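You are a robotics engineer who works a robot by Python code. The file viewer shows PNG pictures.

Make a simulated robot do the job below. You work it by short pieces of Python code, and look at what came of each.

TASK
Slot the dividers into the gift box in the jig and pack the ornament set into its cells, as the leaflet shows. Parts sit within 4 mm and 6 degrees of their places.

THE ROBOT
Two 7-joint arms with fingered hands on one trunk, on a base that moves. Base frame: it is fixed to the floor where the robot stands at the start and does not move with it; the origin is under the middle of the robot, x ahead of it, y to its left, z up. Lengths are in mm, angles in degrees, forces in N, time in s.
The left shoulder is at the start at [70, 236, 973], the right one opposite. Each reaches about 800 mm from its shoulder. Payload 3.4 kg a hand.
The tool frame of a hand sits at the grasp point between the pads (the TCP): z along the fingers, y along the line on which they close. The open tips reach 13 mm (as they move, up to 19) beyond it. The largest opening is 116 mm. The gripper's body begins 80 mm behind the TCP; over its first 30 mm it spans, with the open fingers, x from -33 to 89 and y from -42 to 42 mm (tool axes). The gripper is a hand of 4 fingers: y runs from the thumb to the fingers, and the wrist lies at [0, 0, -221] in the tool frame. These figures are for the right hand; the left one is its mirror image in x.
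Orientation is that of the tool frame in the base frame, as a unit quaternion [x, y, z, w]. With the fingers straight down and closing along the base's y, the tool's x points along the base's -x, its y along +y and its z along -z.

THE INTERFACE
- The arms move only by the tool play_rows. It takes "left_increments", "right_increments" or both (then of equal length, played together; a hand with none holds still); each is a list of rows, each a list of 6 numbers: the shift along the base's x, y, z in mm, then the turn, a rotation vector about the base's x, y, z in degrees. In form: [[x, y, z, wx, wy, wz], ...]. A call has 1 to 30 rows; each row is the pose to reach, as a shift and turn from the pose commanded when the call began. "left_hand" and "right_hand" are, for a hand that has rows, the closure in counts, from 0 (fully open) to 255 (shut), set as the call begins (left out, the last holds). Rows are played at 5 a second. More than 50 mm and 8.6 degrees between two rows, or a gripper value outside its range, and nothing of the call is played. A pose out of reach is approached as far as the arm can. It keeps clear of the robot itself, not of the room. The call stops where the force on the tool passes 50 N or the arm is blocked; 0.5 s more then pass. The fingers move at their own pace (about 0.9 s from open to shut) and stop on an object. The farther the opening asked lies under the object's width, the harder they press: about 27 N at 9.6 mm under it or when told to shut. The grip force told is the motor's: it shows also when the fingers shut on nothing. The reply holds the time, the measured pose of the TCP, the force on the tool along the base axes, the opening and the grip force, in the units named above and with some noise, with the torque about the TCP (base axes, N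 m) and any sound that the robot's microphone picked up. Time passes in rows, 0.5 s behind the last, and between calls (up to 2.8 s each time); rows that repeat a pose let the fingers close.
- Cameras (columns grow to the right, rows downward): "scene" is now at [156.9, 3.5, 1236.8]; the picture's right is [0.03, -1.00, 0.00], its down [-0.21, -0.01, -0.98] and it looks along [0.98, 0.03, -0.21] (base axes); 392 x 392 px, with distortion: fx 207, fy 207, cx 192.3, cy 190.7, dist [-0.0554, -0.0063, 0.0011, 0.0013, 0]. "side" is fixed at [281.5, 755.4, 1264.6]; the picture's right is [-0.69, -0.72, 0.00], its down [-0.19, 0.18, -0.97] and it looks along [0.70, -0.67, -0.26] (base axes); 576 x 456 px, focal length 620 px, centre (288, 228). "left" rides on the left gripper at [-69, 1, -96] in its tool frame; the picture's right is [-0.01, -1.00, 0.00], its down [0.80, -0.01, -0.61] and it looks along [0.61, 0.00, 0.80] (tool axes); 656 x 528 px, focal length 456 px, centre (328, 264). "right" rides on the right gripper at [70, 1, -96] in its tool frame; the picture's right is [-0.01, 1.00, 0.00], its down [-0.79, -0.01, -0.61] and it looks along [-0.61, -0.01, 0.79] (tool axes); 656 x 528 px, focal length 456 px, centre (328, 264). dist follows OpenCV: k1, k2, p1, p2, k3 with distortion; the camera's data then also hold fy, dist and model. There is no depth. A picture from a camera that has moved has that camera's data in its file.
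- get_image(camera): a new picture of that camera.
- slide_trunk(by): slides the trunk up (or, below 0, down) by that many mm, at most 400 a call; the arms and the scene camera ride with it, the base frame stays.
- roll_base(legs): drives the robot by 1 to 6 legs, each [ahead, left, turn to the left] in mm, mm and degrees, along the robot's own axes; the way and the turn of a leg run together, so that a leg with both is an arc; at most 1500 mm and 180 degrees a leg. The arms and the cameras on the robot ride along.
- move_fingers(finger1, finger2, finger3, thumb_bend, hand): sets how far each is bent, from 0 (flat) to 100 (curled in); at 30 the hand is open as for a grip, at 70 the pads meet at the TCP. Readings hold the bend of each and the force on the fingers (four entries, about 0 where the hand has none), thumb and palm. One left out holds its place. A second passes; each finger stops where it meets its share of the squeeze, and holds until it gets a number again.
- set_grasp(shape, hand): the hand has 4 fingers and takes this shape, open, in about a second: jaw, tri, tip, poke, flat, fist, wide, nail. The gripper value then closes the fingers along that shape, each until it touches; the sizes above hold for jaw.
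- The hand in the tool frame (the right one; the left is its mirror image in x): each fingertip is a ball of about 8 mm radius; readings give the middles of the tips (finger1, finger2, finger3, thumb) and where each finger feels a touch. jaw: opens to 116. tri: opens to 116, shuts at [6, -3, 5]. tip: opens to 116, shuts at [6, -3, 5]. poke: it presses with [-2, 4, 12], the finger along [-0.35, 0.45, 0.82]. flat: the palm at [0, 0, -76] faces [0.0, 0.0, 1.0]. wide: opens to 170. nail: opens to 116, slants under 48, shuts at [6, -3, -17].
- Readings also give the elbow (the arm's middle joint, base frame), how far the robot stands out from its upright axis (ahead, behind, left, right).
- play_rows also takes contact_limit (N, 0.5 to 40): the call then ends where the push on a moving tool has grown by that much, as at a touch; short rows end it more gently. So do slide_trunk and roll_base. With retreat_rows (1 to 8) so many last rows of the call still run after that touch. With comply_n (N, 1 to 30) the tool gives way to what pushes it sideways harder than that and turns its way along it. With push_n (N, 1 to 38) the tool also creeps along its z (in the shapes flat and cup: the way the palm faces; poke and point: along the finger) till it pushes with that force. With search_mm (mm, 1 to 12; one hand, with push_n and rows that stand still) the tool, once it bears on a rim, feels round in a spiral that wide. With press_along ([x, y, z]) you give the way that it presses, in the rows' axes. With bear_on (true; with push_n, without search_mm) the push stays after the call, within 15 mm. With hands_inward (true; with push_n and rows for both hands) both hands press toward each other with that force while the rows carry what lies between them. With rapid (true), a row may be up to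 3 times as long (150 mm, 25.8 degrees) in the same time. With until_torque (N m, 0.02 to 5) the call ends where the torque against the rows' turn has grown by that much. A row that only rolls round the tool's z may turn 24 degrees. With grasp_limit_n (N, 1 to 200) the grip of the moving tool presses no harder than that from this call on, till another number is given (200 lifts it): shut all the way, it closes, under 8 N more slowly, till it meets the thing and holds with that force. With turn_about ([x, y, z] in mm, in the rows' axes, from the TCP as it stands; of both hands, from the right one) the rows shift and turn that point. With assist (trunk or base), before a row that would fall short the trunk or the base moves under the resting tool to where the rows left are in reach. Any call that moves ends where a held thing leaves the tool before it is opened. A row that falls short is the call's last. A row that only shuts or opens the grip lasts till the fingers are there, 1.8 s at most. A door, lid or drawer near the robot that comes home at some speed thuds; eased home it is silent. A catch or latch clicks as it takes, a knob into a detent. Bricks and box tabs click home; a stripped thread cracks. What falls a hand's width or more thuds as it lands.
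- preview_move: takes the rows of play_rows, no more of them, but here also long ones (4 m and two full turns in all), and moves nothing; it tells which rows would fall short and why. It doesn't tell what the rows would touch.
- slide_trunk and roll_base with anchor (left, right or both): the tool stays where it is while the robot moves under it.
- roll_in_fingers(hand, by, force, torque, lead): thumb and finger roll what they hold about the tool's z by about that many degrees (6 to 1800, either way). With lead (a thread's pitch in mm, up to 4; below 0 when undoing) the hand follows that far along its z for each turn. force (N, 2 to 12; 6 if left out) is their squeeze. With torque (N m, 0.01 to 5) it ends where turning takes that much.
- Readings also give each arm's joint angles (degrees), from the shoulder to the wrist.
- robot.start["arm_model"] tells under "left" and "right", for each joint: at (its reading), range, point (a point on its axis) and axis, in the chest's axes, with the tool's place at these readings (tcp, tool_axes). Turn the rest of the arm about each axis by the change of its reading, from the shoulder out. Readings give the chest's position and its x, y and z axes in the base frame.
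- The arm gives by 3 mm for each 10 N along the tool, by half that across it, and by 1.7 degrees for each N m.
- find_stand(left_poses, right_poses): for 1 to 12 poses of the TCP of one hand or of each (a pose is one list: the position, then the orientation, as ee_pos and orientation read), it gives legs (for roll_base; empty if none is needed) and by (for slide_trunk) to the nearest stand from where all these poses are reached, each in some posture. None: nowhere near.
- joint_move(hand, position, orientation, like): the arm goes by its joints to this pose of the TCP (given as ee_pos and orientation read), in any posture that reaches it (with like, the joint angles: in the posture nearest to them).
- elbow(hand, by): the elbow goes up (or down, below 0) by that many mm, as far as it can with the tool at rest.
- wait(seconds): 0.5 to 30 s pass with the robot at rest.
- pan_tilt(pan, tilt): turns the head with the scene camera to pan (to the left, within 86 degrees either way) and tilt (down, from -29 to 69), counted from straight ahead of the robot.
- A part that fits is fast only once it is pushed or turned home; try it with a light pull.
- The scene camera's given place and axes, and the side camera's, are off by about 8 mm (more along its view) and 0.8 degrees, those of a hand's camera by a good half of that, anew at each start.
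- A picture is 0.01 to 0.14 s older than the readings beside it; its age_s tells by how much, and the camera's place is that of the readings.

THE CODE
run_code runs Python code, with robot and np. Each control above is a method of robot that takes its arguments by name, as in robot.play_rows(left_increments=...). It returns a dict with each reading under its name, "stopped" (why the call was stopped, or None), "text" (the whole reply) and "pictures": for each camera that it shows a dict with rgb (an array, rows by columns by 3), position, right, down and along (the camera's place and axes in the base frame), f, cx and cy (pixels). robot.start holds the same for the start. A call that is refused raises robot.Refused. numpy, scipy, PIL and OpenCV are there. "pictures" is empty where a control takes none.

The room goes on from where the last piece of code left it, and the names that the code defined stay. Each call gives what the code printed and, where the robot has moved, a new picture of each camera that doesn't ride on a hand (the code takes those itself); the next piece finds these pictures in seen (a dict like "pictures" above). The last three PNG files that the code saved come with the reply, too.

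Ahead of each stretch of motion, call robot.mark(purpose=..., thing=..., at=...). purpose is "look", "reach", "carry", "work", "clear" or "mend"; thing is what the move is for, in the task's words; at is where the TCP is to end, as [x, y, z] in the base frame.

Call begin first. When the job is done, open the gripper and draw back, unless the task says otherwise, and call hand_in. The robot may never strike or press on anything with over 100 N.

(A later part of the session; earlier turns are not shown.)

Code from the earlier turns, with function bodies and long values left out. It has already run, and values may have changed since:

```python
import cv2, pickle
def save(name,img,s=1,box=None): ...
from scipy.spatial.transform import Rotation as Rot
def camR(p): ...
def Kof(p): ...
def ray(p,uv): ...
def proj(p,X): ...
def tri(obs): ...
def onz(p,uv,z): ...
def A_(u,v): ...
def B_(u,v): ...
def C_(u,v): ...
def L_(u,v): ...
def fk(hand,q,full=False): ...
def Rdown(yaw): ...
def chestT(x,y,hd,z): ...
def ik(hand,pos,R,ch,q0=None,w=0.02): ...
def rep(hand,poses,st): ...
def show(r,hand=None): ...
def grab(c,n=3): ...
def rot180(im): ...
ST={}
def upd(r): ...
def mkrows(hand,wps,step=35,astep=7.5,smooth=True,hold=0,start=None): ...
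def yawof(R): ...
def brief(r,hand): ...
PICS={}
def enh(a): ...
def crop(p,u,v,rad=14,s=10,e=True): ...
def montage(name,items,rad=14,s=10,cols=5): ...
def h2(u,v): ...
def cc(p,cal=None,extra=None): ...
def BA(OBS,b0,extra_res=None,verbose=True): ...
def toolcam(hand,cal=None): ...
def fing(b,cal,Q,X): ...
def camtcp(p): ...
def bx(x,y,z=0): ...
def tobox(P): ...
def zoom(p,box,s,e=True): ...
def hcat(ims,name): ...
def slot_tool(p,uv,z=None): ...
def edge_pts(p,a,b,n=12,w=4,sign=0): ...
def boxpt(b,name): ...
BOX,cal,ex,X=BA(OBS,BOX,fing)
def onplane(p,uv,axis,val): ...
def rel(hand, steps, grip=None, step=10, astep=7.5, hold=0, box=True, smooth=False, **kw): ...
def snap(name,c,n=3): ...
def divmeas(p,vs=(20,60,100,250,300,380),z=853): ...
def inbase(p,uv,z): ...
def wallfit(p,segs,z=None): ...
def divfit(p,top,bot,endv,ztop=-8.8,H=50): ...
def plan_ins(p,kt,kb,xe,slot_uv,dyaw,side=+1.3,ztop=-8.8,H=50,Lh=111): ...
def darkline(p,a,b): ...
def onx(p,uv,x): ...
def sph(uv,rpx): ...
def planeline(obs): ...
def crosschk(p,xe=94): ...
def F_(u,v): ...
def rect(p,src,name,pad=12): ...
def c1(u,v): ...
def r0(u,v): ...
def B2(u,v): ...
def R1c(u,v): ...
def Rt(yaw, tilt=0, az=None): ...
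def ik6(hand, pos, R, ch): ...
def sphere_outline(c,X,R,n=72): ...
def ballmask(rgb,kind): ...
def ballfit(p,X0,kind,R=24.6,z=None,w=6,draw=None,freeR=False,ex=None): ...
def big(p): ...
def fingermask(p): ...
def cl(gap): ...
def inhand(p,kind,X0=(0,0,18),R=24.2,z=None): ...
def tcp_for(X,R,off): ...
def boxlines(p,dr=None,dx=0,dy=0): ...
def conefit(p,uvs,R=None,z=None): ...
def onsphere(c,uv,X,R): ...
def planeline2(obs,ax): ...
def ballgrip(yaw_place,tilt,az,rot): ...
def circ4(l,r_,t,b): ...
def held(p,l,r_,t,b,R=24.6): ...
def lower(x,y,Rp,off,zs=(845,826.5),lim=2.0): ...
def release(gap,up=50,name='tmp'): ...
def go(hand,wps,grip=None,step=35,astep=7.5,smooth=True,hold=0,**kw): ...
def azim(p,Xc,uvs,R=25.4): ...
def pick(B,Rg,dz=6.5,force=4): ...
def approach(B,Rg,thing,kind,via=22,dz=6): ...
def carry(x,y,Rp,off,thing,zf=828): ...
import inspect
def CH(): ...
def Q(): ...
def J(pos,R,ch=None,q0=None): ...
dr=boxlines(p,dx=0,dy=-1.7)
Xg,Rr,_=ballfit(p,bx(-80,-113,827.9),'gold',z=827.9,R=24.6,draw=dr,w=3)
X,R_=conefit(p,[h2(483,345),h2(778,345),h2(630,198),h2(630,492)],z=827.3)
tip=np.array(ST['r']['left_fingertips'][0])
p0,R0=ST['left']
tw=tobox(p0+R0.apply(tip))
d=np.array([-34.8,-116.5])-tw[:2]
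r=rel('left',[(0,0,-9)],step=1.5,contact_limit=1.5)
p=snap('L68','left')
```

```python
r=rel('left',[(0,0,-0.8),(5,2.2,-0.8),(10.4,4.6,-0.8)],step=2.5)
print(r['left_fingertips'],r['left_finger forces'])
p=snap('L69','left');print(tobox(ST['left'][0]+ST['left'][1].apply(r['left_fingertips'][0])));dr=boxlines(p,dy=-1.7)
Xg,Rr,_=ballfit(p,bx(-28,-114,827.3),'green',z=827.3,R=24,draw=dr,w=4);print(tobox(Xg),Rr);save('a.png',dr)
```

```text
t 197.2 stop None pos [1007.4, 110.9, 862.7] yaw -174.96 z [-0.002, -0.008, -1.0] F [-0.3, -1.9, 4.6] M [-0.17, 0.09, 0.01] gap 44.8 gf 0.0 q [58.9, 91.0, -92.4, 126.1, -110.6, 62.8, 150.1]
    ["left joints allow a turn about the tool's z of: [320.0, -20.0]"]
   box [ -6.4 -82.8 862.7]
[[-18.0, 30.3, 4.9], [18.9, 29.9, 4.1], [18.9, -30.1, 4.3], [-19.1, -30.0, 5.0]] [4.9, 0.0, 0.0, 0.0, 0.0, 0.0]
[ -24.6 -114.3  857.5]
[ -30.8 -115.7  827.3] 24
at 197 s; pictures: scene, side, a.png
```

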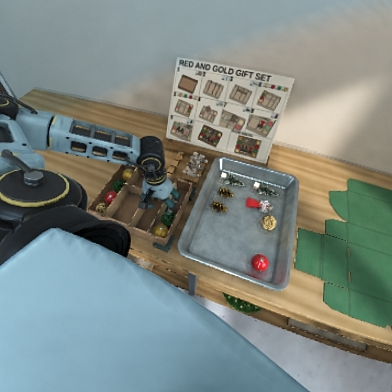

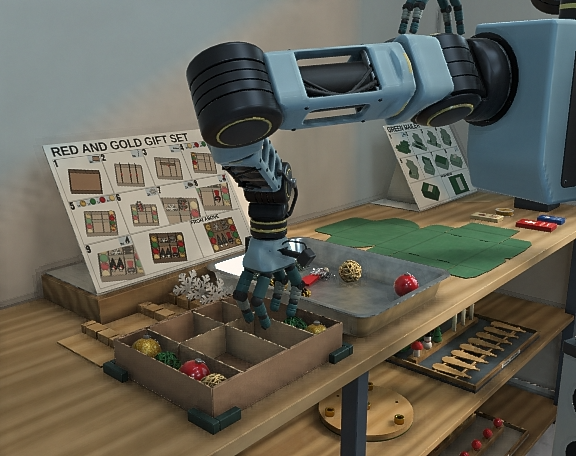

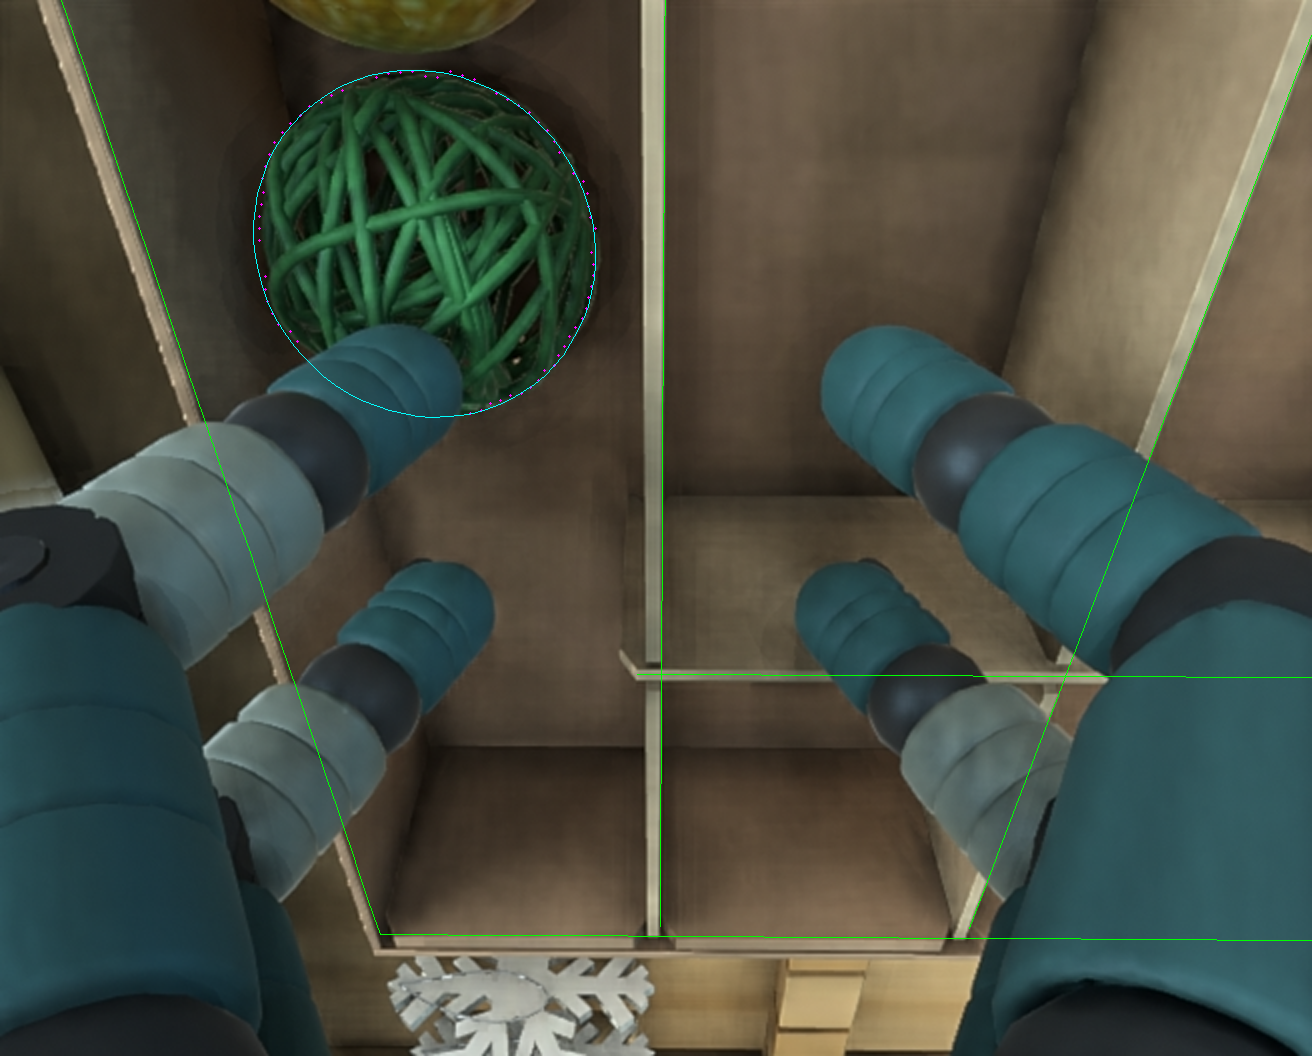

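```python
def sphmap(p,X,R=23.5,n=400):
    # top view of the sphere's surface, box axes: right=-y, up=+x
    c=cc(p);g=np.linspace(-R,R,n);U,V=np.meshgrid(g,g);xx=-V;yy=-U;m=xx**2+yy**2<R*R;zz=np.sqrt(np.clip(R*R-xx**2-yy**2,0,None))
    Rb=Rot.from_euler('z',BOX[2],degrees=True);P=Rb.apply(np.c_[xx.ravel(),yy.ravel(),zz.ravel()])+X
    uv=proj(c,P).reshape(n,n,2).astype(np.float32);im=cv2.remap(p['rgb'],uv[...,0],uv[...,1],cv2.INTER_CUBIC);im[~m]=0
    cv2.line(im,(n//2,0),(n//2,n),(255,255,0),1);cv2.line(im,(0,n//2),(n,n//2),(255,255,0),1);return im
ims=[]
for nm in ['L67','L68','L69']:
    p=PICS[nm];Xg,Rr,_=ballfit(p,bx(-31.5,-115.5,827.3),'green',z=827.3,R=23.6,w=3,ex=None);Xo,_,_=ballfit(p,bx(-82,-113,827.9),'gold',z=827.9,R=24.6,w=3);print(nm,tobox(Xg),tobox(Xo))
    ims.append(sphmap(p,Xg))
save('a.png',np.clip(np.hstack(ims)*1.7,0,255).astype(np.uint8))
```

```text
L67 [ -32.4 -115.6  827.3] [ -82.7 -113.   827.9]
L68 [ -31.7 -115.2  827.3] [ -82.6 -113.1  827.9]
L69 [ -30.9 -115.4  827.3] [ -82.7 -113.6  827.9]
at 197 s; pictures: a.png
```

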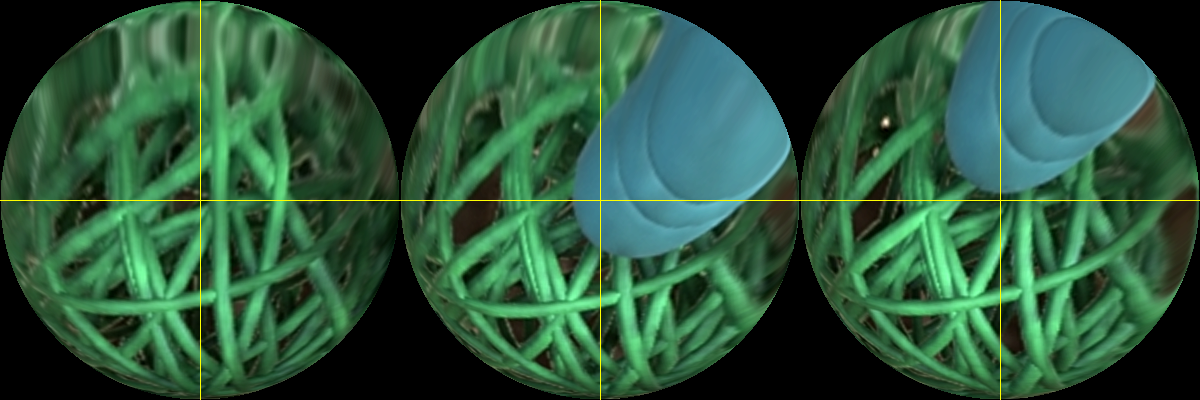

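```python
r=rel('left',[(4,1.2,0),(8,2.4,-0.2)],step=2,hold=2)
print(r['left_fingertips'],r['left_finger forces'],r['left_mean force'])
p=snap('L70','left');print(tobox(ST['left'][0]+ST['left'][1].apply(r['left_fingertips'][0])));dr=boxlines(p,dy=-2.5)
Xg,Rr,_=ballfit(p,bx(-28,-114,827.3),'green',z=827.3,R=23.6,draw=dr,w=4);print(tobox(Xg),Rr);save('a.png',dr)
```

```text
t 198.7 stop None pos [1016.4, 114.7, 863.6] yaw -174.96 z [-0.002, -0.008, -1.0] F [-0.3, -0.4, 6.0] M [-0.2, 0.14, 0.01] gap 44.5 gf 0.1 q [59.2, 90.6, -91.8, 124.2, -109.3, 62.9, 148.3]
    ["left joints allow a turn about the tool's z of: [320.0, -20.0]"]
   box [  2.9 -79.8 863.6]
[[-19.4, 29.9, 4.1], [18.9, 29.9, 4.1], [18.9, -30.1, 4.3], [-19.1, -30.0, 5.0]] [5.1, 0.0, 0.0, 0.0, 0.0, 0.1] [0.18, -0.75, 5.09]
[ -16.7 -109.6  859.4]
[ -26.1 -113.1  827.3] 23.6
at 199 s; pictures: scene, side, a.png
```

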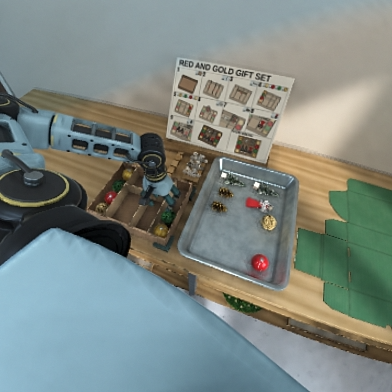

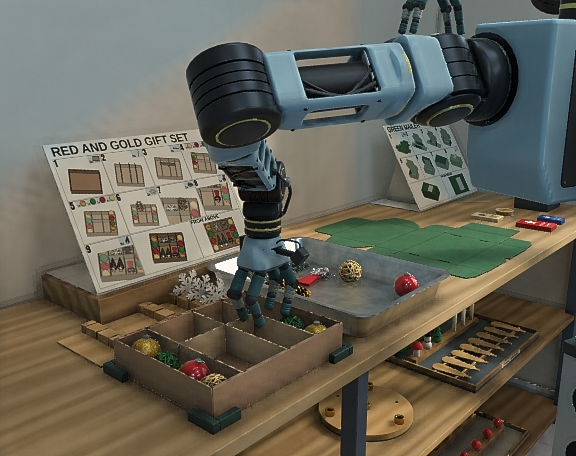

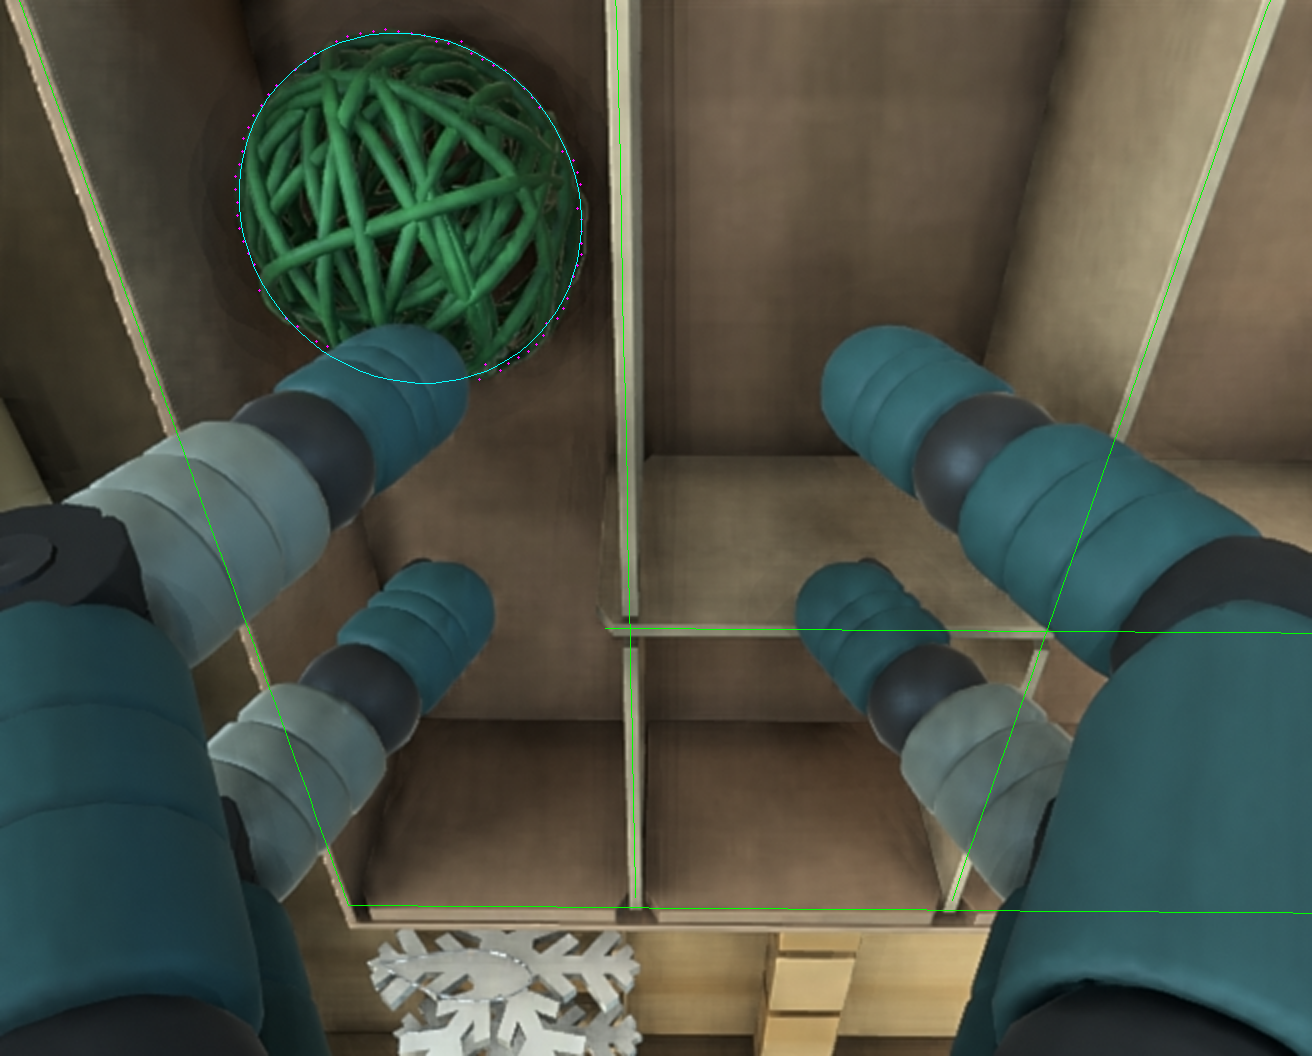

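```python
robot.mark(purpose='clear',thing='green ball',at=list(ST['left'][0]+[0,0,14]))
r=rel('left',[(0,0,2),(0,0,6),(0,0,14)],step=6)
p=snap('L71','left');dr=boxlines(p,dy=-2.3)
Xg,Rr,_=ballfit(p,bx(-28,-114,827.3),'green',z=827.3,R=23.6,draw=dr,w=4);print(tobox(Xg),Rr);save('a.png',dr)
```

```text
t 199.7 stop None pos [1015.1, 114.9, 874.4] yaw -175.07 z [0.002, 0.0, -1.0] F [0.4, -0.8, 0.3] M [-0.03, -0.03, -0.04] gap 44.7 gf 0.0 q [59.9, 91.7, -90.7, 126.0, -108.7, 64.8, 148.6]
    ["left joints allow a turn about the tool's z of: [320.0, -20.0]"]
   box [  1.6 -79.5 874.4]
[ -32.  -114.9  827.3] 23.6
at 200 s; pictures: scene, side, a.png
```

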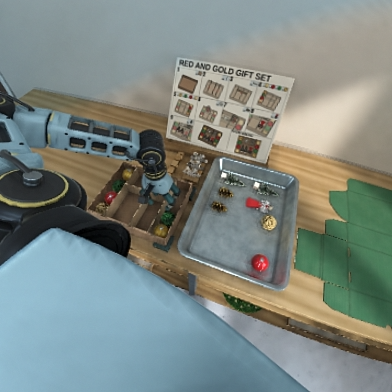

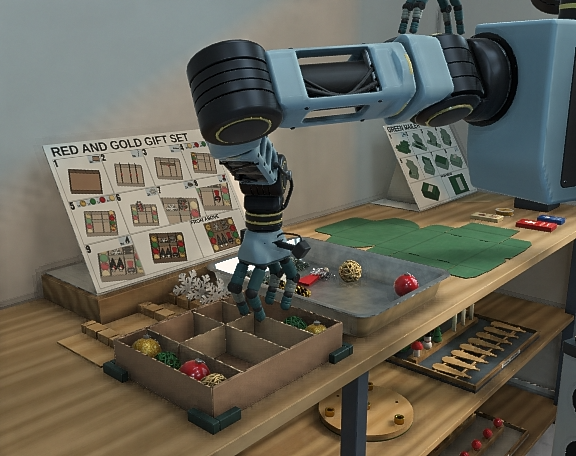

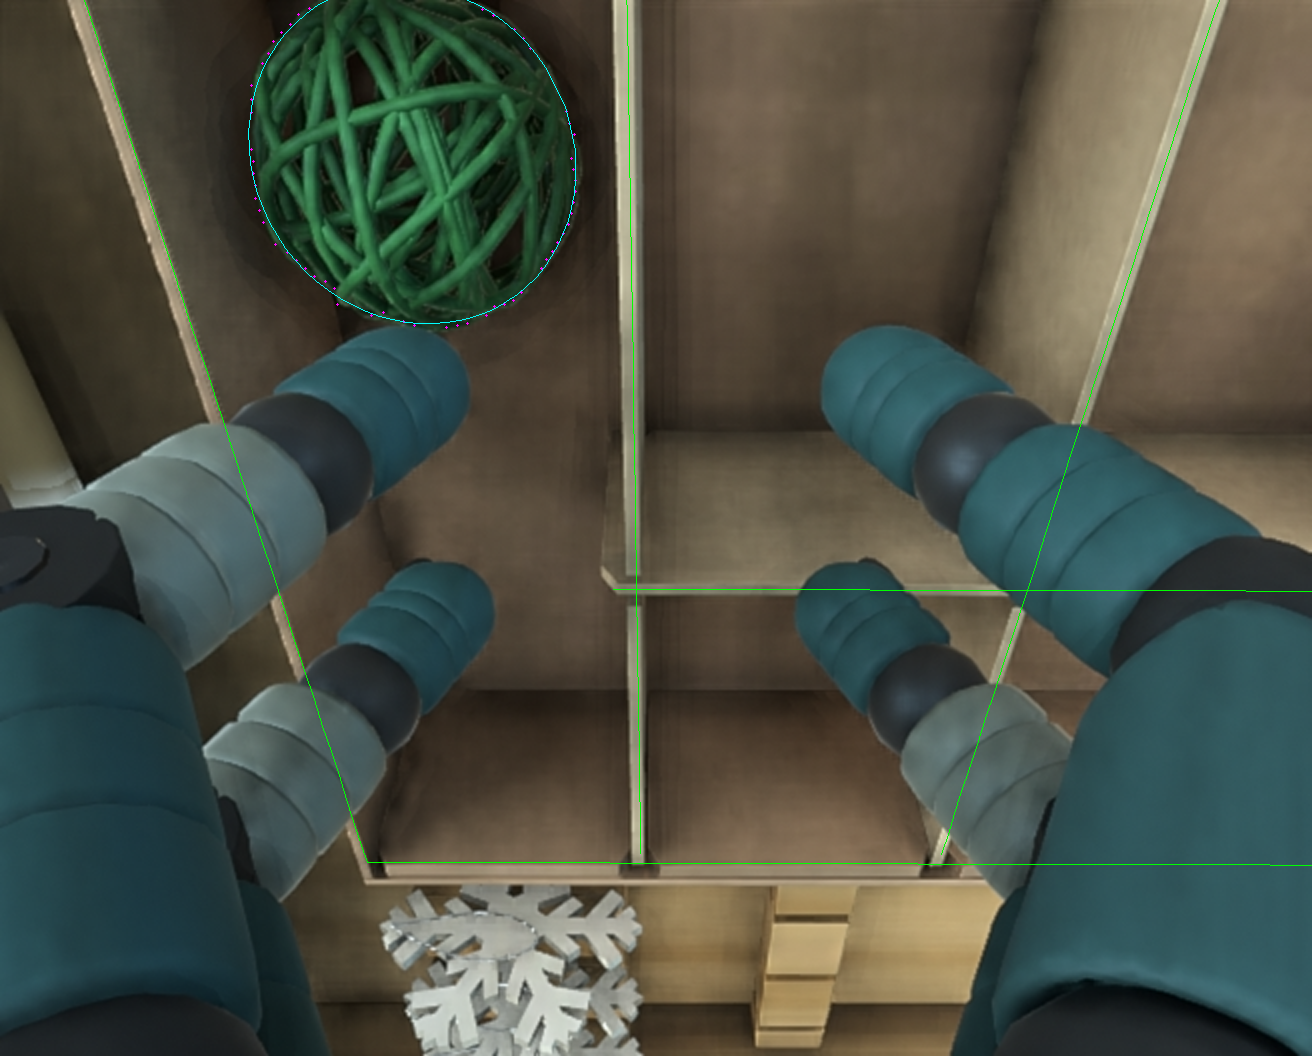

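```python
p0,R0=ST['left'];T=bx(-32,-114.6,866)
robot.mark(purpose='mend',thing='green ball',at=list(bx(-27,-113.5,854)))
r=go('left',[(bx(-24,-107,876),Rdown(185),14),(T,Rdown(185),8)],grip=cl(12),smooth=False)
p=snap('L72','left');print(tobox(ST['left'][0]),r['left_fingertips']);dr=boxlines(p,dy=-2.3)
Xg,Rr,_=ballfit(p,bx(-32,-115,827.3),'green',z=827.3,R=23.6,draw=dr,w=3);print(tobox(Xg),Rr);save('a.png',dr)
```

```text
t 201.4 stop None pos [985.6, 78.4, 865.8] yaw -175.07 z [0.0, -0.002, -1.0] F [0.1, 0.9, -0.6] M [-0.01, 0.01, 0.03] gap 12.0 gf 0.2 q [57.4, 88.5, -91.8, 132.1, -115.4, 65.7, 159.3]
    ["left joints allow a turn about the tool's z of: [330.0, -10.0]"]
[ -30.8 -114.3  866.1] [[-19.2, 12.1, 4.1], [19.7, 12.2, 4.1], [18.7, -13.3, 4.0], [-18.1, -14.6, 4.8]]
[ -31.3 -115.6  827.3] 23.6
at 201 s; pictures: scene, side, a.png
```

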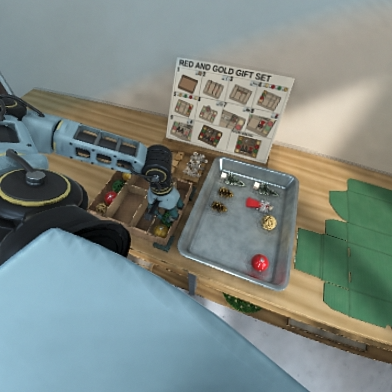

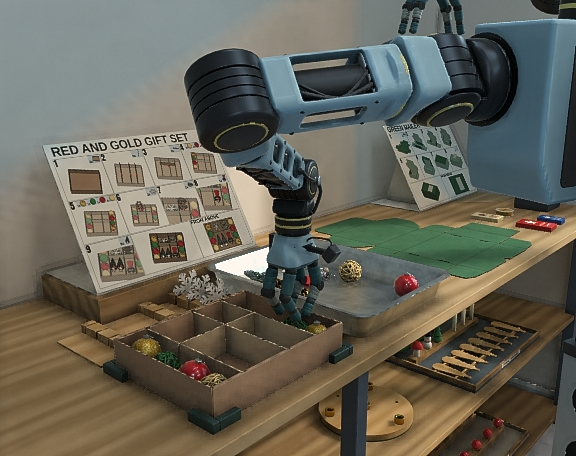

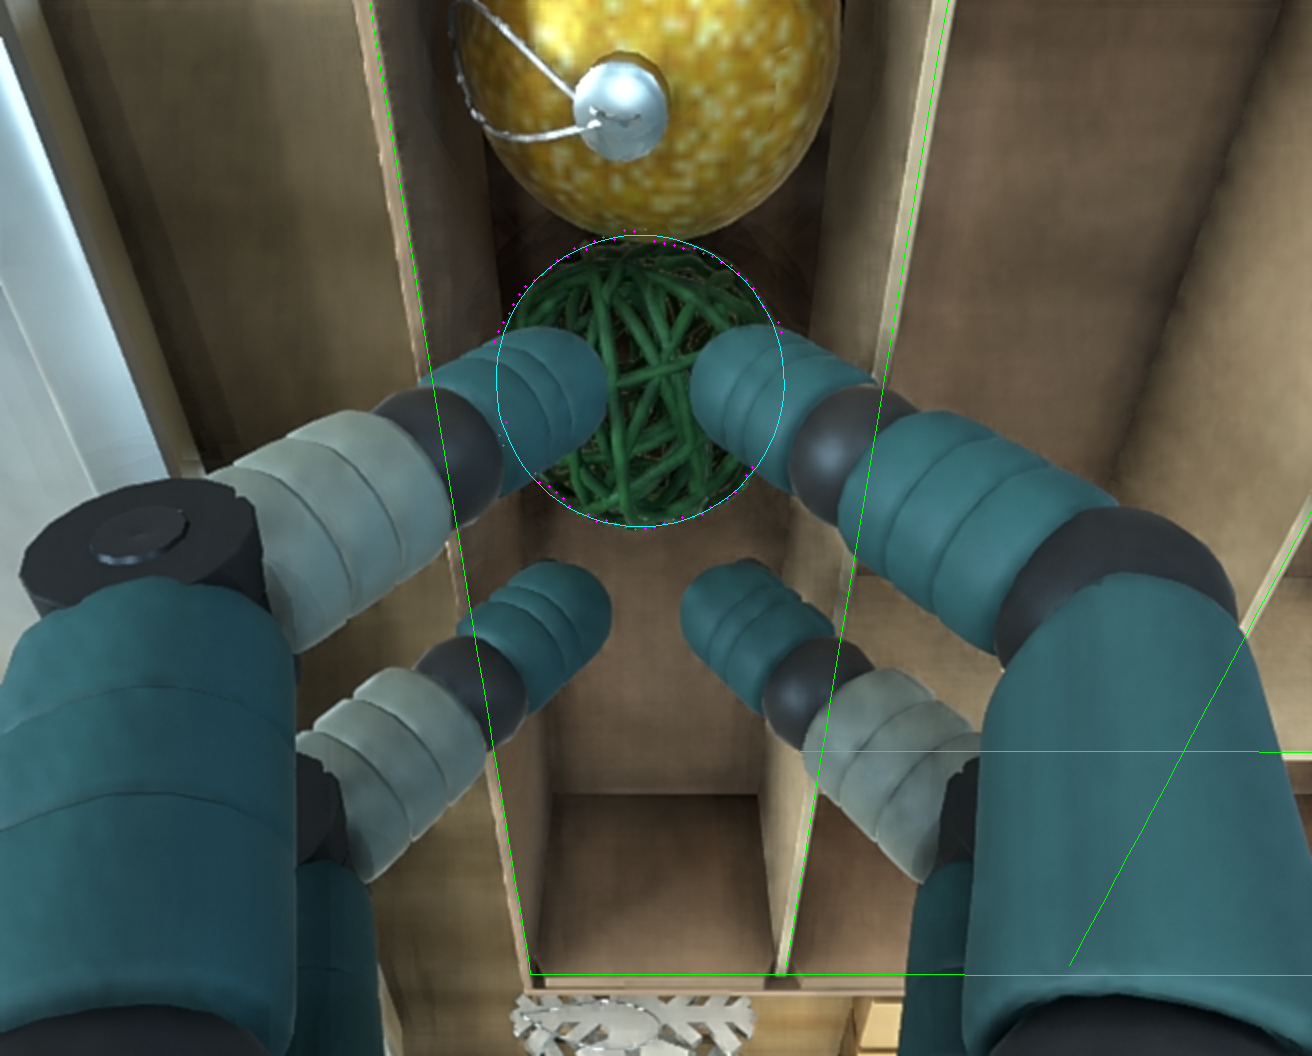

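```python
r=rel('left',[(-0.6,-1.8,-5),(-0.6,-1.8,-15)],step=2,contact_limit=1.5)
print(r['left_fingertips'],r['left_finger forces'])
r=rel('left',[(0,0,0)],grip=255,grasp_limit_n=1.5,hold=1)
print(r['left_fingertips'],r['left_finger forces'],r['left_mean force'])
p=snap('L73','left');dr=boxlines(p,dy=-2.3)
Xg,Rr,_=ballfit(p,bx(-32,-115,827.3),'green',z=827.3,R=23.6,draw=dr,w=3);print(tobox(Xg),Rr);save('a.png',dr)
```

```text
t 203.4 stop stopped in row 8 (left hand): the force on the tool changed by as much as was asked; the commanded pose now lies on the row's line, as far along as the tool got pos [984.2, 77.8, 855.4] yaw -175.07 z [0.0, -0.002, -1.0] F [0.8, 1.4, -0.3] M [0.01, 0.01, 0.0] gap 11.9 gf 0.1 q [56.3, 87.1, -92.3, 130.9, -116.8, 64.6, 160.0]
    ["left joints allow a turn about the tool's z of: [330.0, -10.0]", "stopped in row 8 (left hand): the force on the tool changed by as much as was asked; the commanded pose now lies on the row's line, as far along as the tool got"]
   box [ -32.4 -113.7  855.4]
[[-18.8, 13.0, 4.6], [18.9, 13.5, 5.3], [19.1, -14.0, 4.0], [-18.1, -14.6, 4.8]] [0.3, 0.4, 0.1, 0.1, 0.1, 0.1]
t 204.5 stop None pos [985.1, 75.5, 857.1] yaw -175.07 z [0.0, -0.002, -1.0] F [-0.5, 0.4, 4.0] M [0.0, 0.02, -0.01] gap 0.0 gf 1.8 q [56.4, 87.2, -92.2, 131.0, -116.6, 64.8, 160.0]
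    ["left joints allow a turn about the tool's z of: [330.0, -10.0]"]
   box [ -31.7 -116.1  857.1]
[[-18.9, 7.2, 3.2], [18.5, 6.4, 5.2], [19.0, -7.7, 4.2], [-19.2, -8.7, 5.0]] [1.1, 2.2, 0.1, 0.0, 3.2, 0.0] [0.17, 0.43, 1.61]
[ -33.  -116.6  827.3] 23.6
at 205 s; pictures: scene, side, a.png
```

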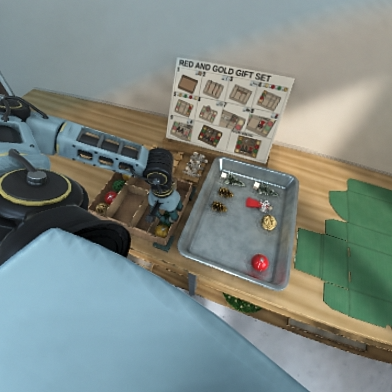

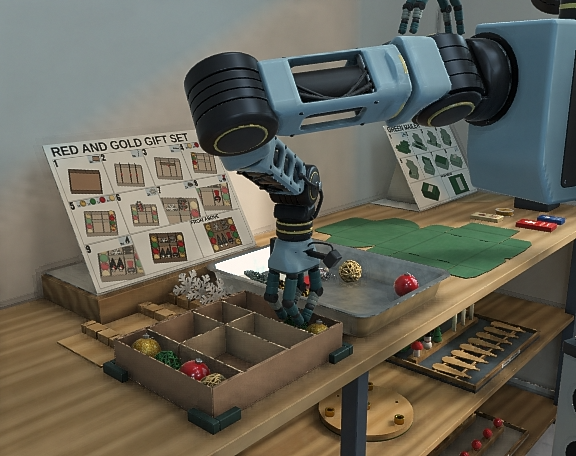

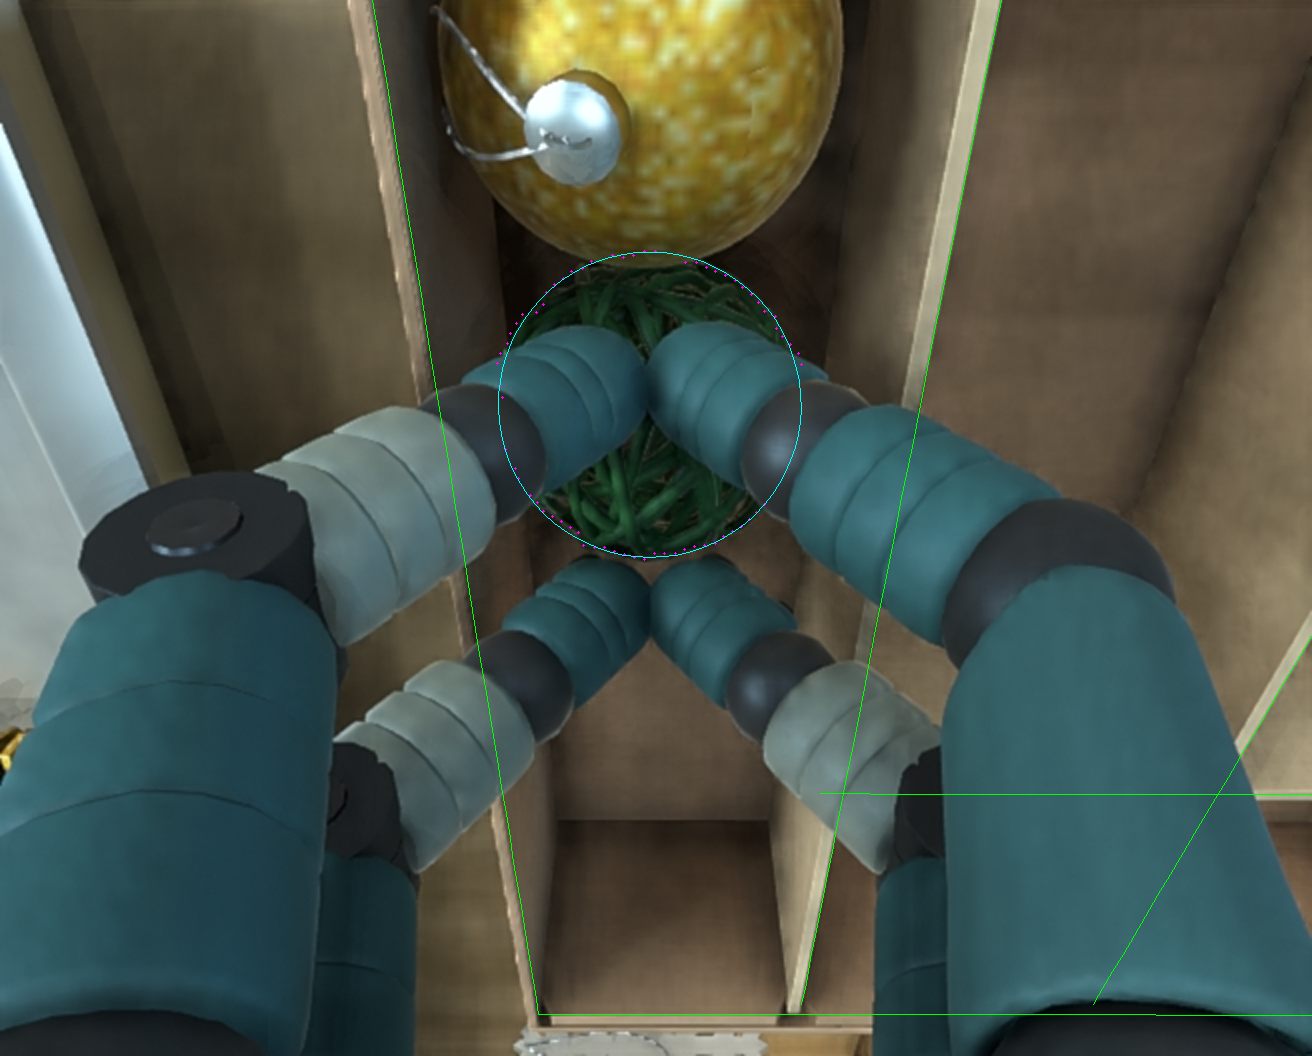

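```python
r=rel('left',[(6,1.5,0)],step=1.5,hold=2)
print(r['left_fingertips'],r['left_finger forces'],r['left_mean force'])
p=snap('L74','left');dr=boxlines(p,dy=-2.3)
Xg,Rr,_=ballfit(p,bx(-27,-114,827.3),'green',z=827.3,R=23.6,draw=dr,w=3);print(tobox(Xg),Rr);save('a.png',dr)
```

```text
t 206.1 stop None pos [988.2, 77.8, 858.0] yaw -174.96 z [0.0, -0.002, -1.0] F [-2.2, -0.1, 4.9] M [0.03, 0.11, 0.0] gap 0.0 gf 1.1 q [56.6, 86.9, -91.9, 129.9, -115.6, 64.8, 159.0]
    ["left joints allow a turn about the tool's z of: [330.0, -10.0]"]
   box [ -28.4 -114.1  858. ]
[[-18.9, 7.2, 3.2], [19.0, 7.0, 3.6], [19.2, -6.6, 4.0], [-19.1, -7.2, 4.5]] [4.7, 0.0, 0.0, 0.0, 2.7, 0.0] [-2.12, 0.1, 4.59]
[ -29.2 -116.7  827.3] 23.6
at 206 s; pictures: scene, side, a.png
```

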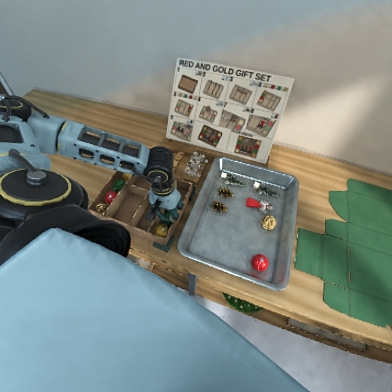

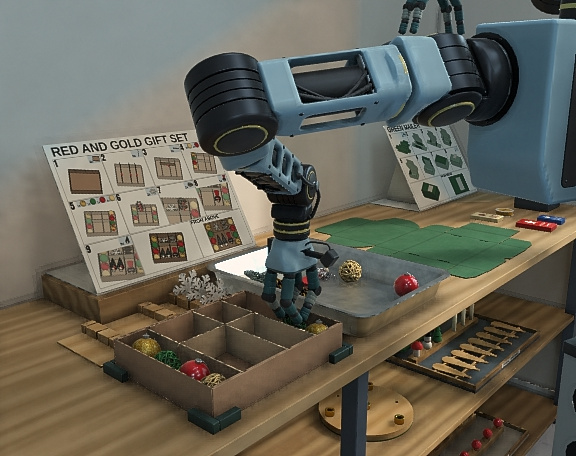

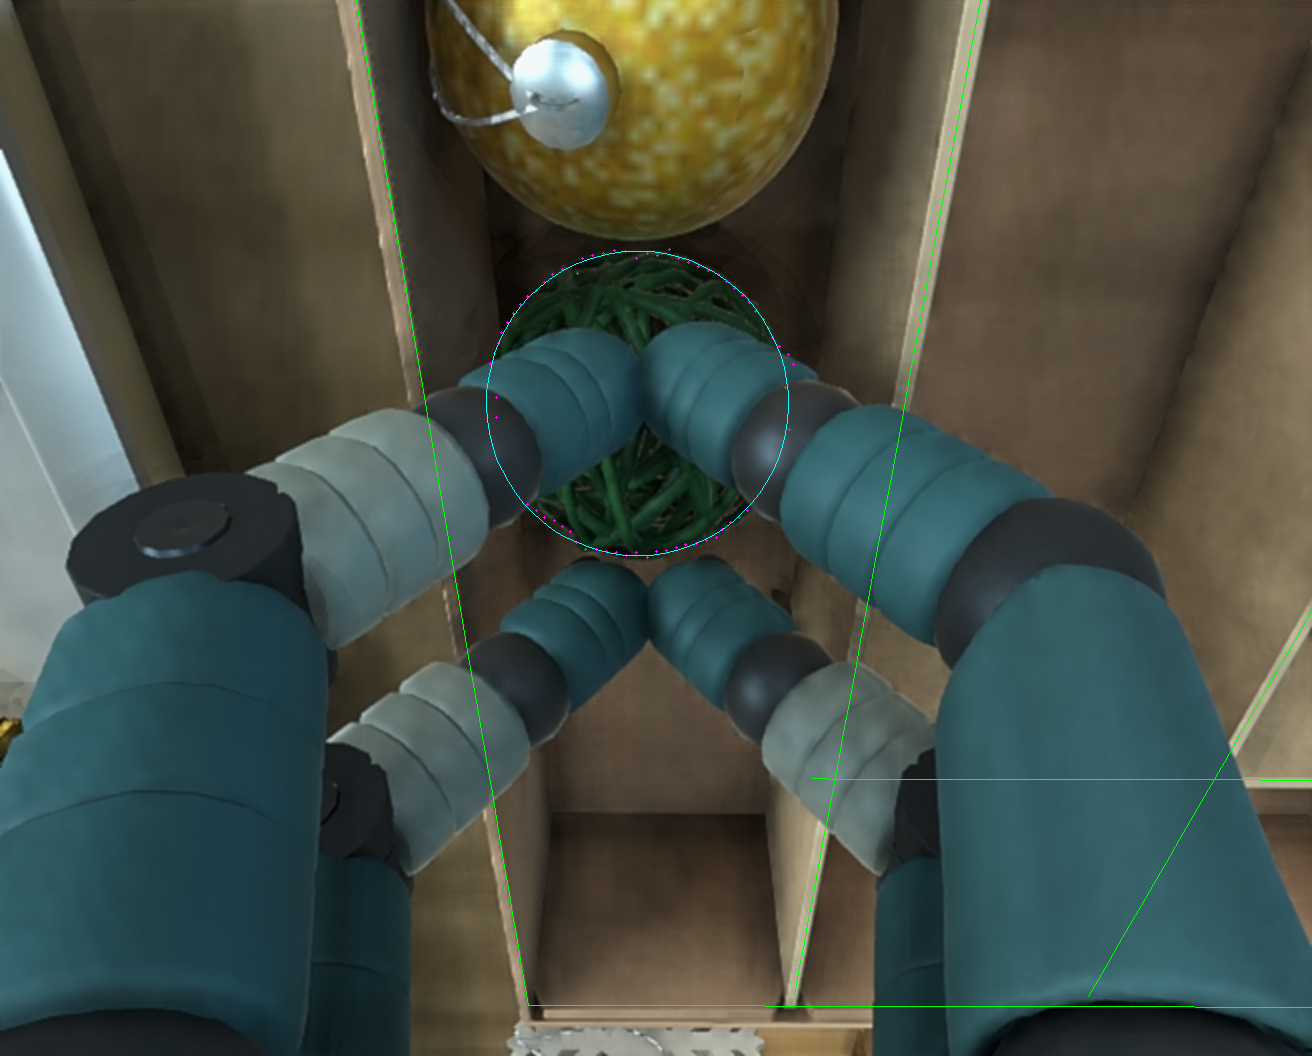

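```python
r=rel('left',[(3.3,2.0,0)],step=1.2,hold=2)
print(r['left_fingertips'],r['left_finger forces'],r['left_mean force'])
p=snap('L75','left');dr=boxlines(p,dy=-2.3)
Xg,Rr,_=ballfit(p,bx(-27,-114,827.3),'green',z=827.3,R=23.6,draw=dr,w=3);print(tobox(Xg),Rr);save('a.png',dr)
```

```text
t 207.4 stop None pos [990.9, 79.7, 857.2] yaw -174.96 z [-0.002, -0.004, -1.0] F [-2.5, -0.8, 4.9] M [0.01, 0.13, -0.05] gap 0.0 gf 1.5 q [56.7, 86.9, -91.6, 129.4, -115.0, 64.9, 158.2]
    ["left joints allow a turn about the tool's z of: [330.0, -10.0]"]
   box [ -25.6 -112.4  857.2]
[[-19.0, 6.9, 2.9], [19.0, 7.0, 3.6], [19.2, -6.6, 4.0], [-19.1, -7.2, 4.5]] [6.1, 0.1, 0.0, 0.1, 2.4, 0.0] [-1.85, -0.64, 6.03]
[ -27.3 -115.   827.3] 23.6
at 207 s; pictures: scene, side, a.png
```

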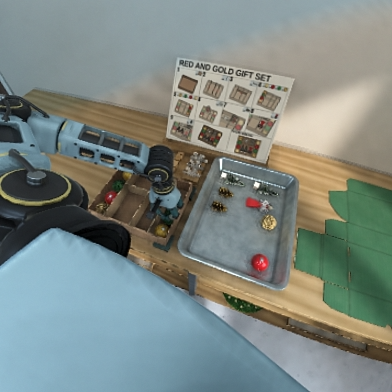

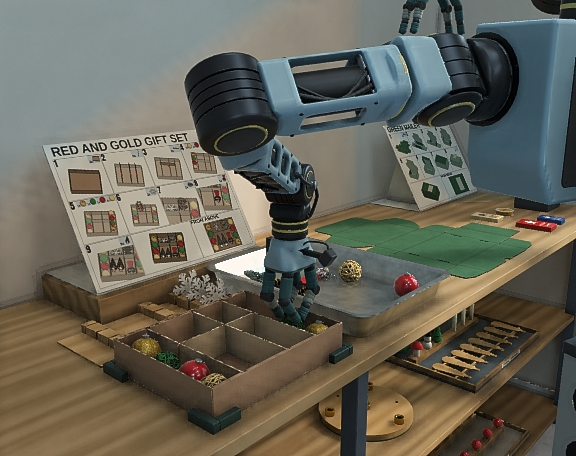

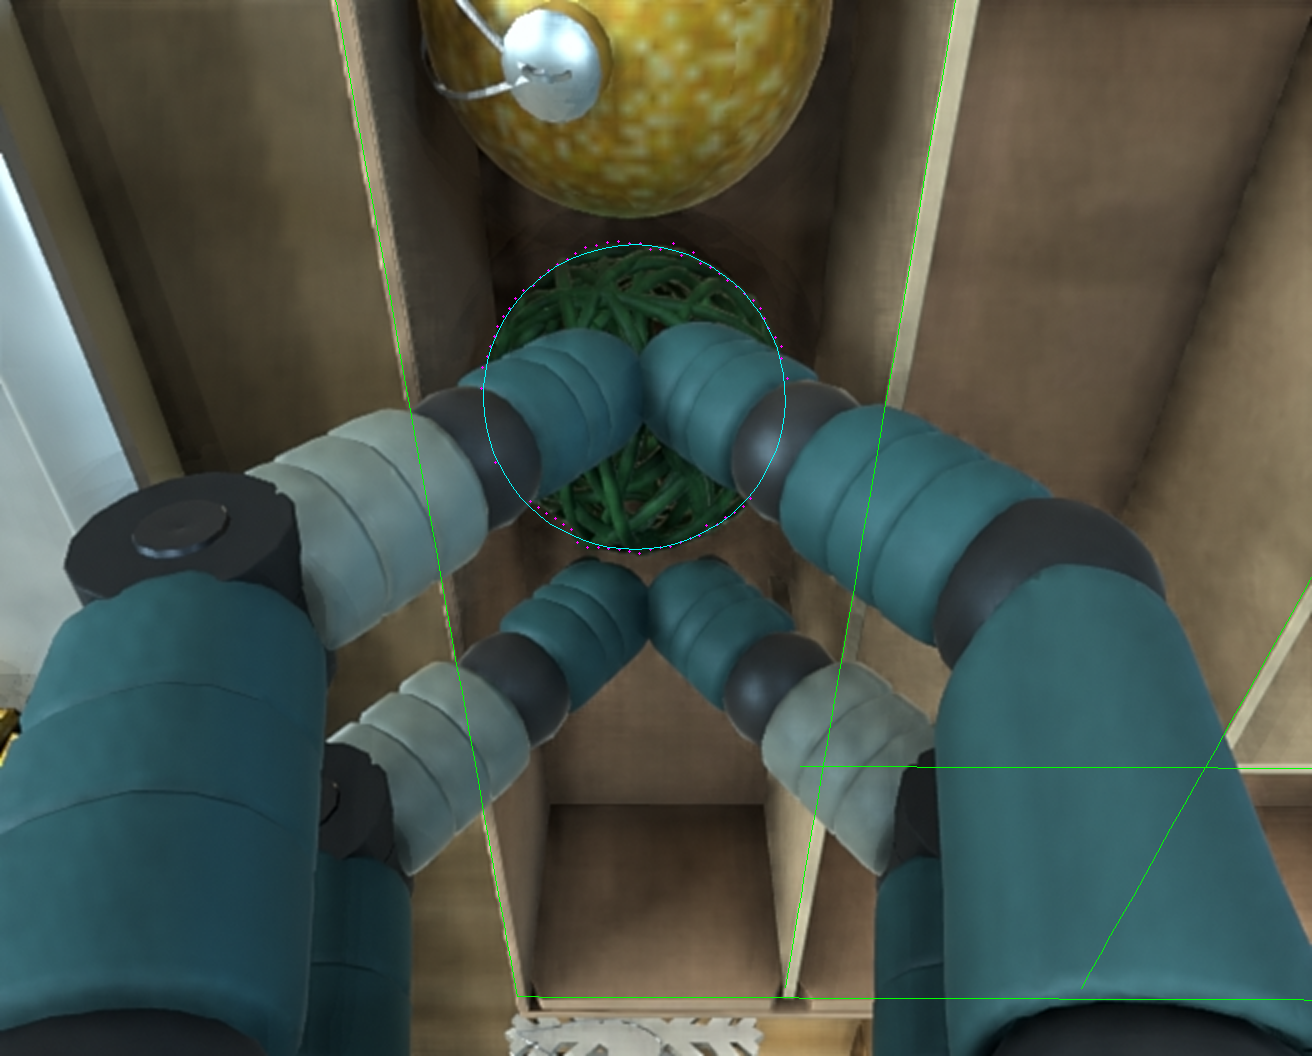

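```python
robot.mark(purpose='clear',thing='green ball',at=list(ST['left'][0]+[0,0,18]))
p0,R0=ST['left'];Rb=Rot.from_euler('z',BOX[2],degrees=True)
r=go('left',[(p0+Rb.apply([0.5,1.0,1.0]),R0,.6),(p0+Rb.apply([0.5,1,4]),R0,1.2),(p0+Rb.apply([0,1,16]),R0,6)],smooth=False)
p=snap('L76','left');dr=boxlines(p,dy=-2)
Xg,Rr,_=ballfit(p,bx(-27,-114,827.3),'green',z=827.3,R=23.6,draw=dr,w=3);print(tobox(Xg),Rr)
Xo,Rr,_=ballfit(p,bx(-82,-114,827.9),'gold',z=827.9,R=24.6,draw=dr,w=3);print(tobox(Xo),Rr);save('a.png',dr)
```

```text
t 209.5 stop None pos [994.2, 81.3, 872.8] yaw -174.96 z [0.002, -0.004, -1.0] F [-0.5, -0.4, -0.7] M [0.01, 0.0, 0.0] gap 0.0 gf 1.3 q [57.7, 88.5, -90.1, 131.0, -113.4, 66.5, 157.5]
    ["left joints allow a turn about the tool's z of: [330.0, -10.0]"]
[ -28.2 -115.2  827.3] 23.6
[ -82.2 -116.2  827.9] 24.6
at 209 s; pictures: scene, side, a.png
```

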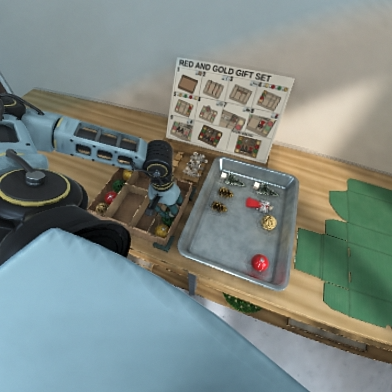

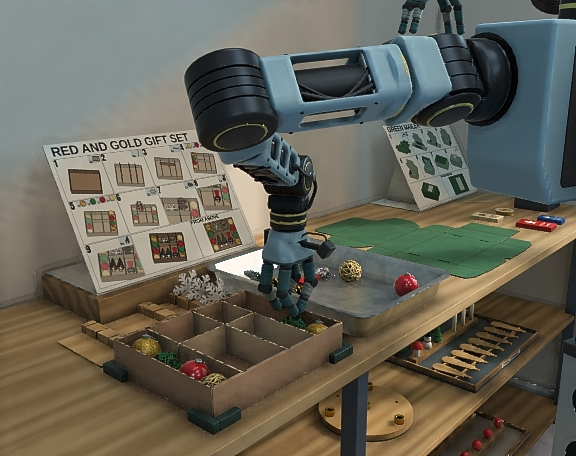

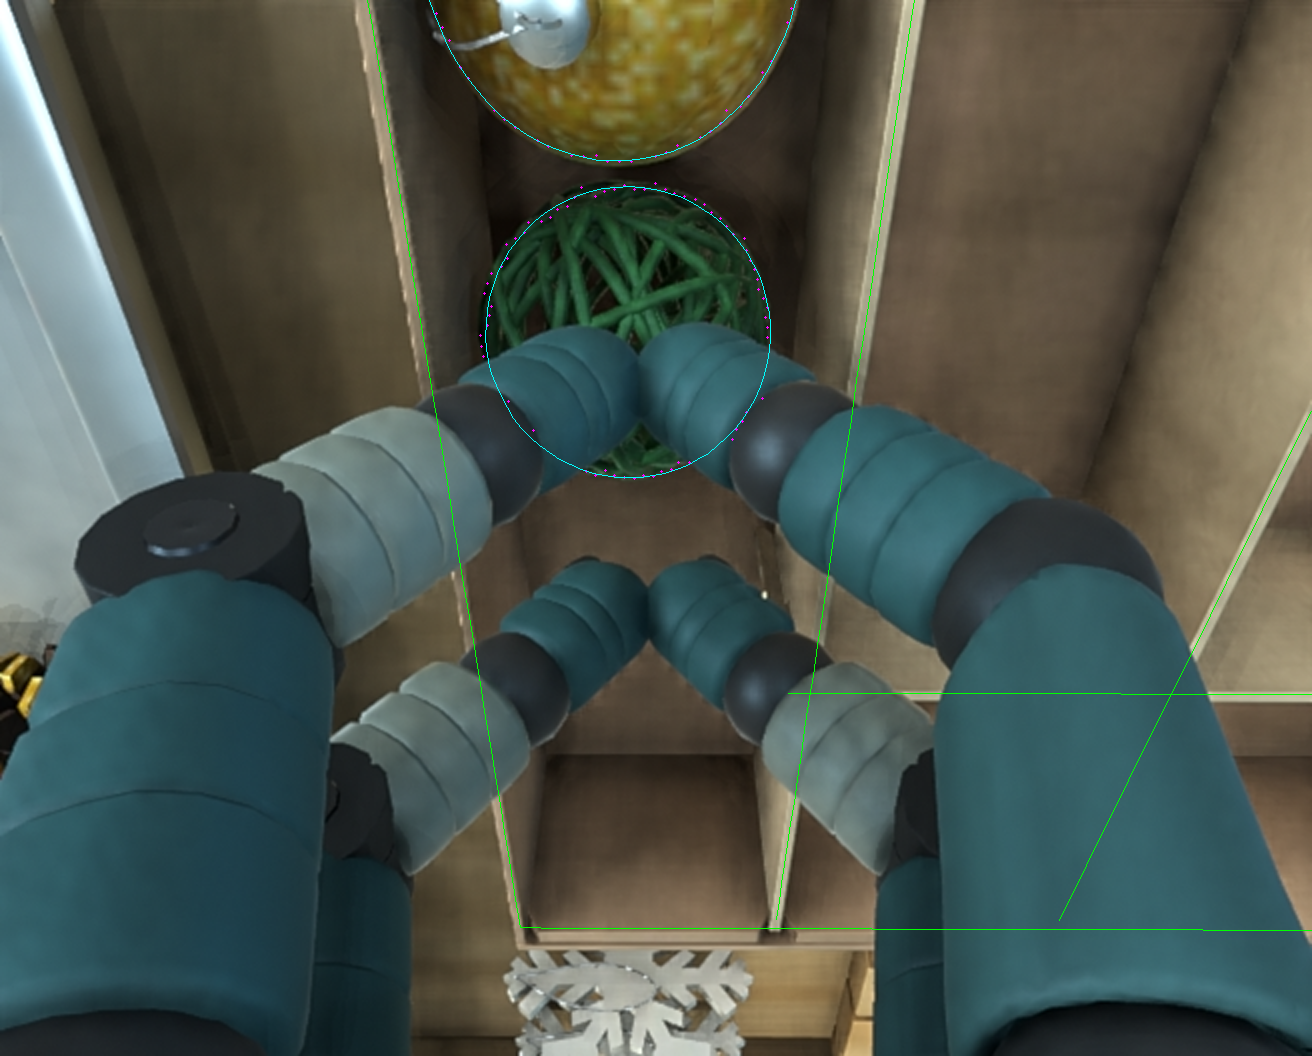

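```python
def captilt(p,X,uv,h=31.5):
    c=cc(p);v=onsphere(c,h2(*uv),X,h)-X;v=Rot.from_euler('z',-BOX[2],degrees=True).apply(v);return np.round(np.degrees(np.arctan2(v[:2],v[2])),1)
for nm,uv,g in [('L72',(619,110),(-82,-113)),('L73',(570,131),(-82,-116)),('L74',(558,93),(-82,-116)),('L75',(551,65),(-82,-116)),('L76',(543,20),(-82,-116))]:
    p=PICS[nm];Xo,Rr,_=ballfit(p,bx(*g,827.9),'gold',z=827.9,R=24.6,w=3);print(nm,tobox(Xo),captilt(p,Xo,uv))
p=PICS['L64'];X=conefit(p,[h2(500,400),h2(794,380),h2(650,538),h2(545,500),h2(770,300)],z=827.9);print(tobox(X[0]),X[1],[captilt(p,X[0],(630,513),h) for h in (30,31.5,33)])
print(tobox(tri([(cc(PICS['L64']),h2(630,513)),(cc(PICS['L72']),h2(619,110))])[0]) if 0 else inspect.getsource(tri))
```

```text
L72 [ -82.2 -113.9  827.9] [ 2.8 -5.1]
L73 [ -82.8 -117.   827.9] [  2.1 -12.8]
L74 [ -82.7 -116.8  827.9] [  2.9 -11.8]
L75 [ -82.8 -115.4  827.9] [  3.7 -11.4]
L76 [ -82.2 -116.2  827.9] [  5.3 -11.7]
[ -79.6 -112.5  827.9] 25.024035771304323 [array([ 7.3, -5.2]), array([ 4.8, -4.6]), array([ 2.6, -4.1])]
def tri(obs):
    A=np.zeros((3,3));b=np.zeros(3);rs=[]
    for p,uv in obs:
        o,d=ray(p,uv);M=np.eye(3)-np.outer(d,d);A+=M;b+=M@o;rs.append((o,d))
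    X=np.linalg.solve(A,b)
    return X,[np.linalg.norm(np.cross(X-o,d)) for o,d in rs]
at 209 s; pictures: none, as the robot has not moved
```

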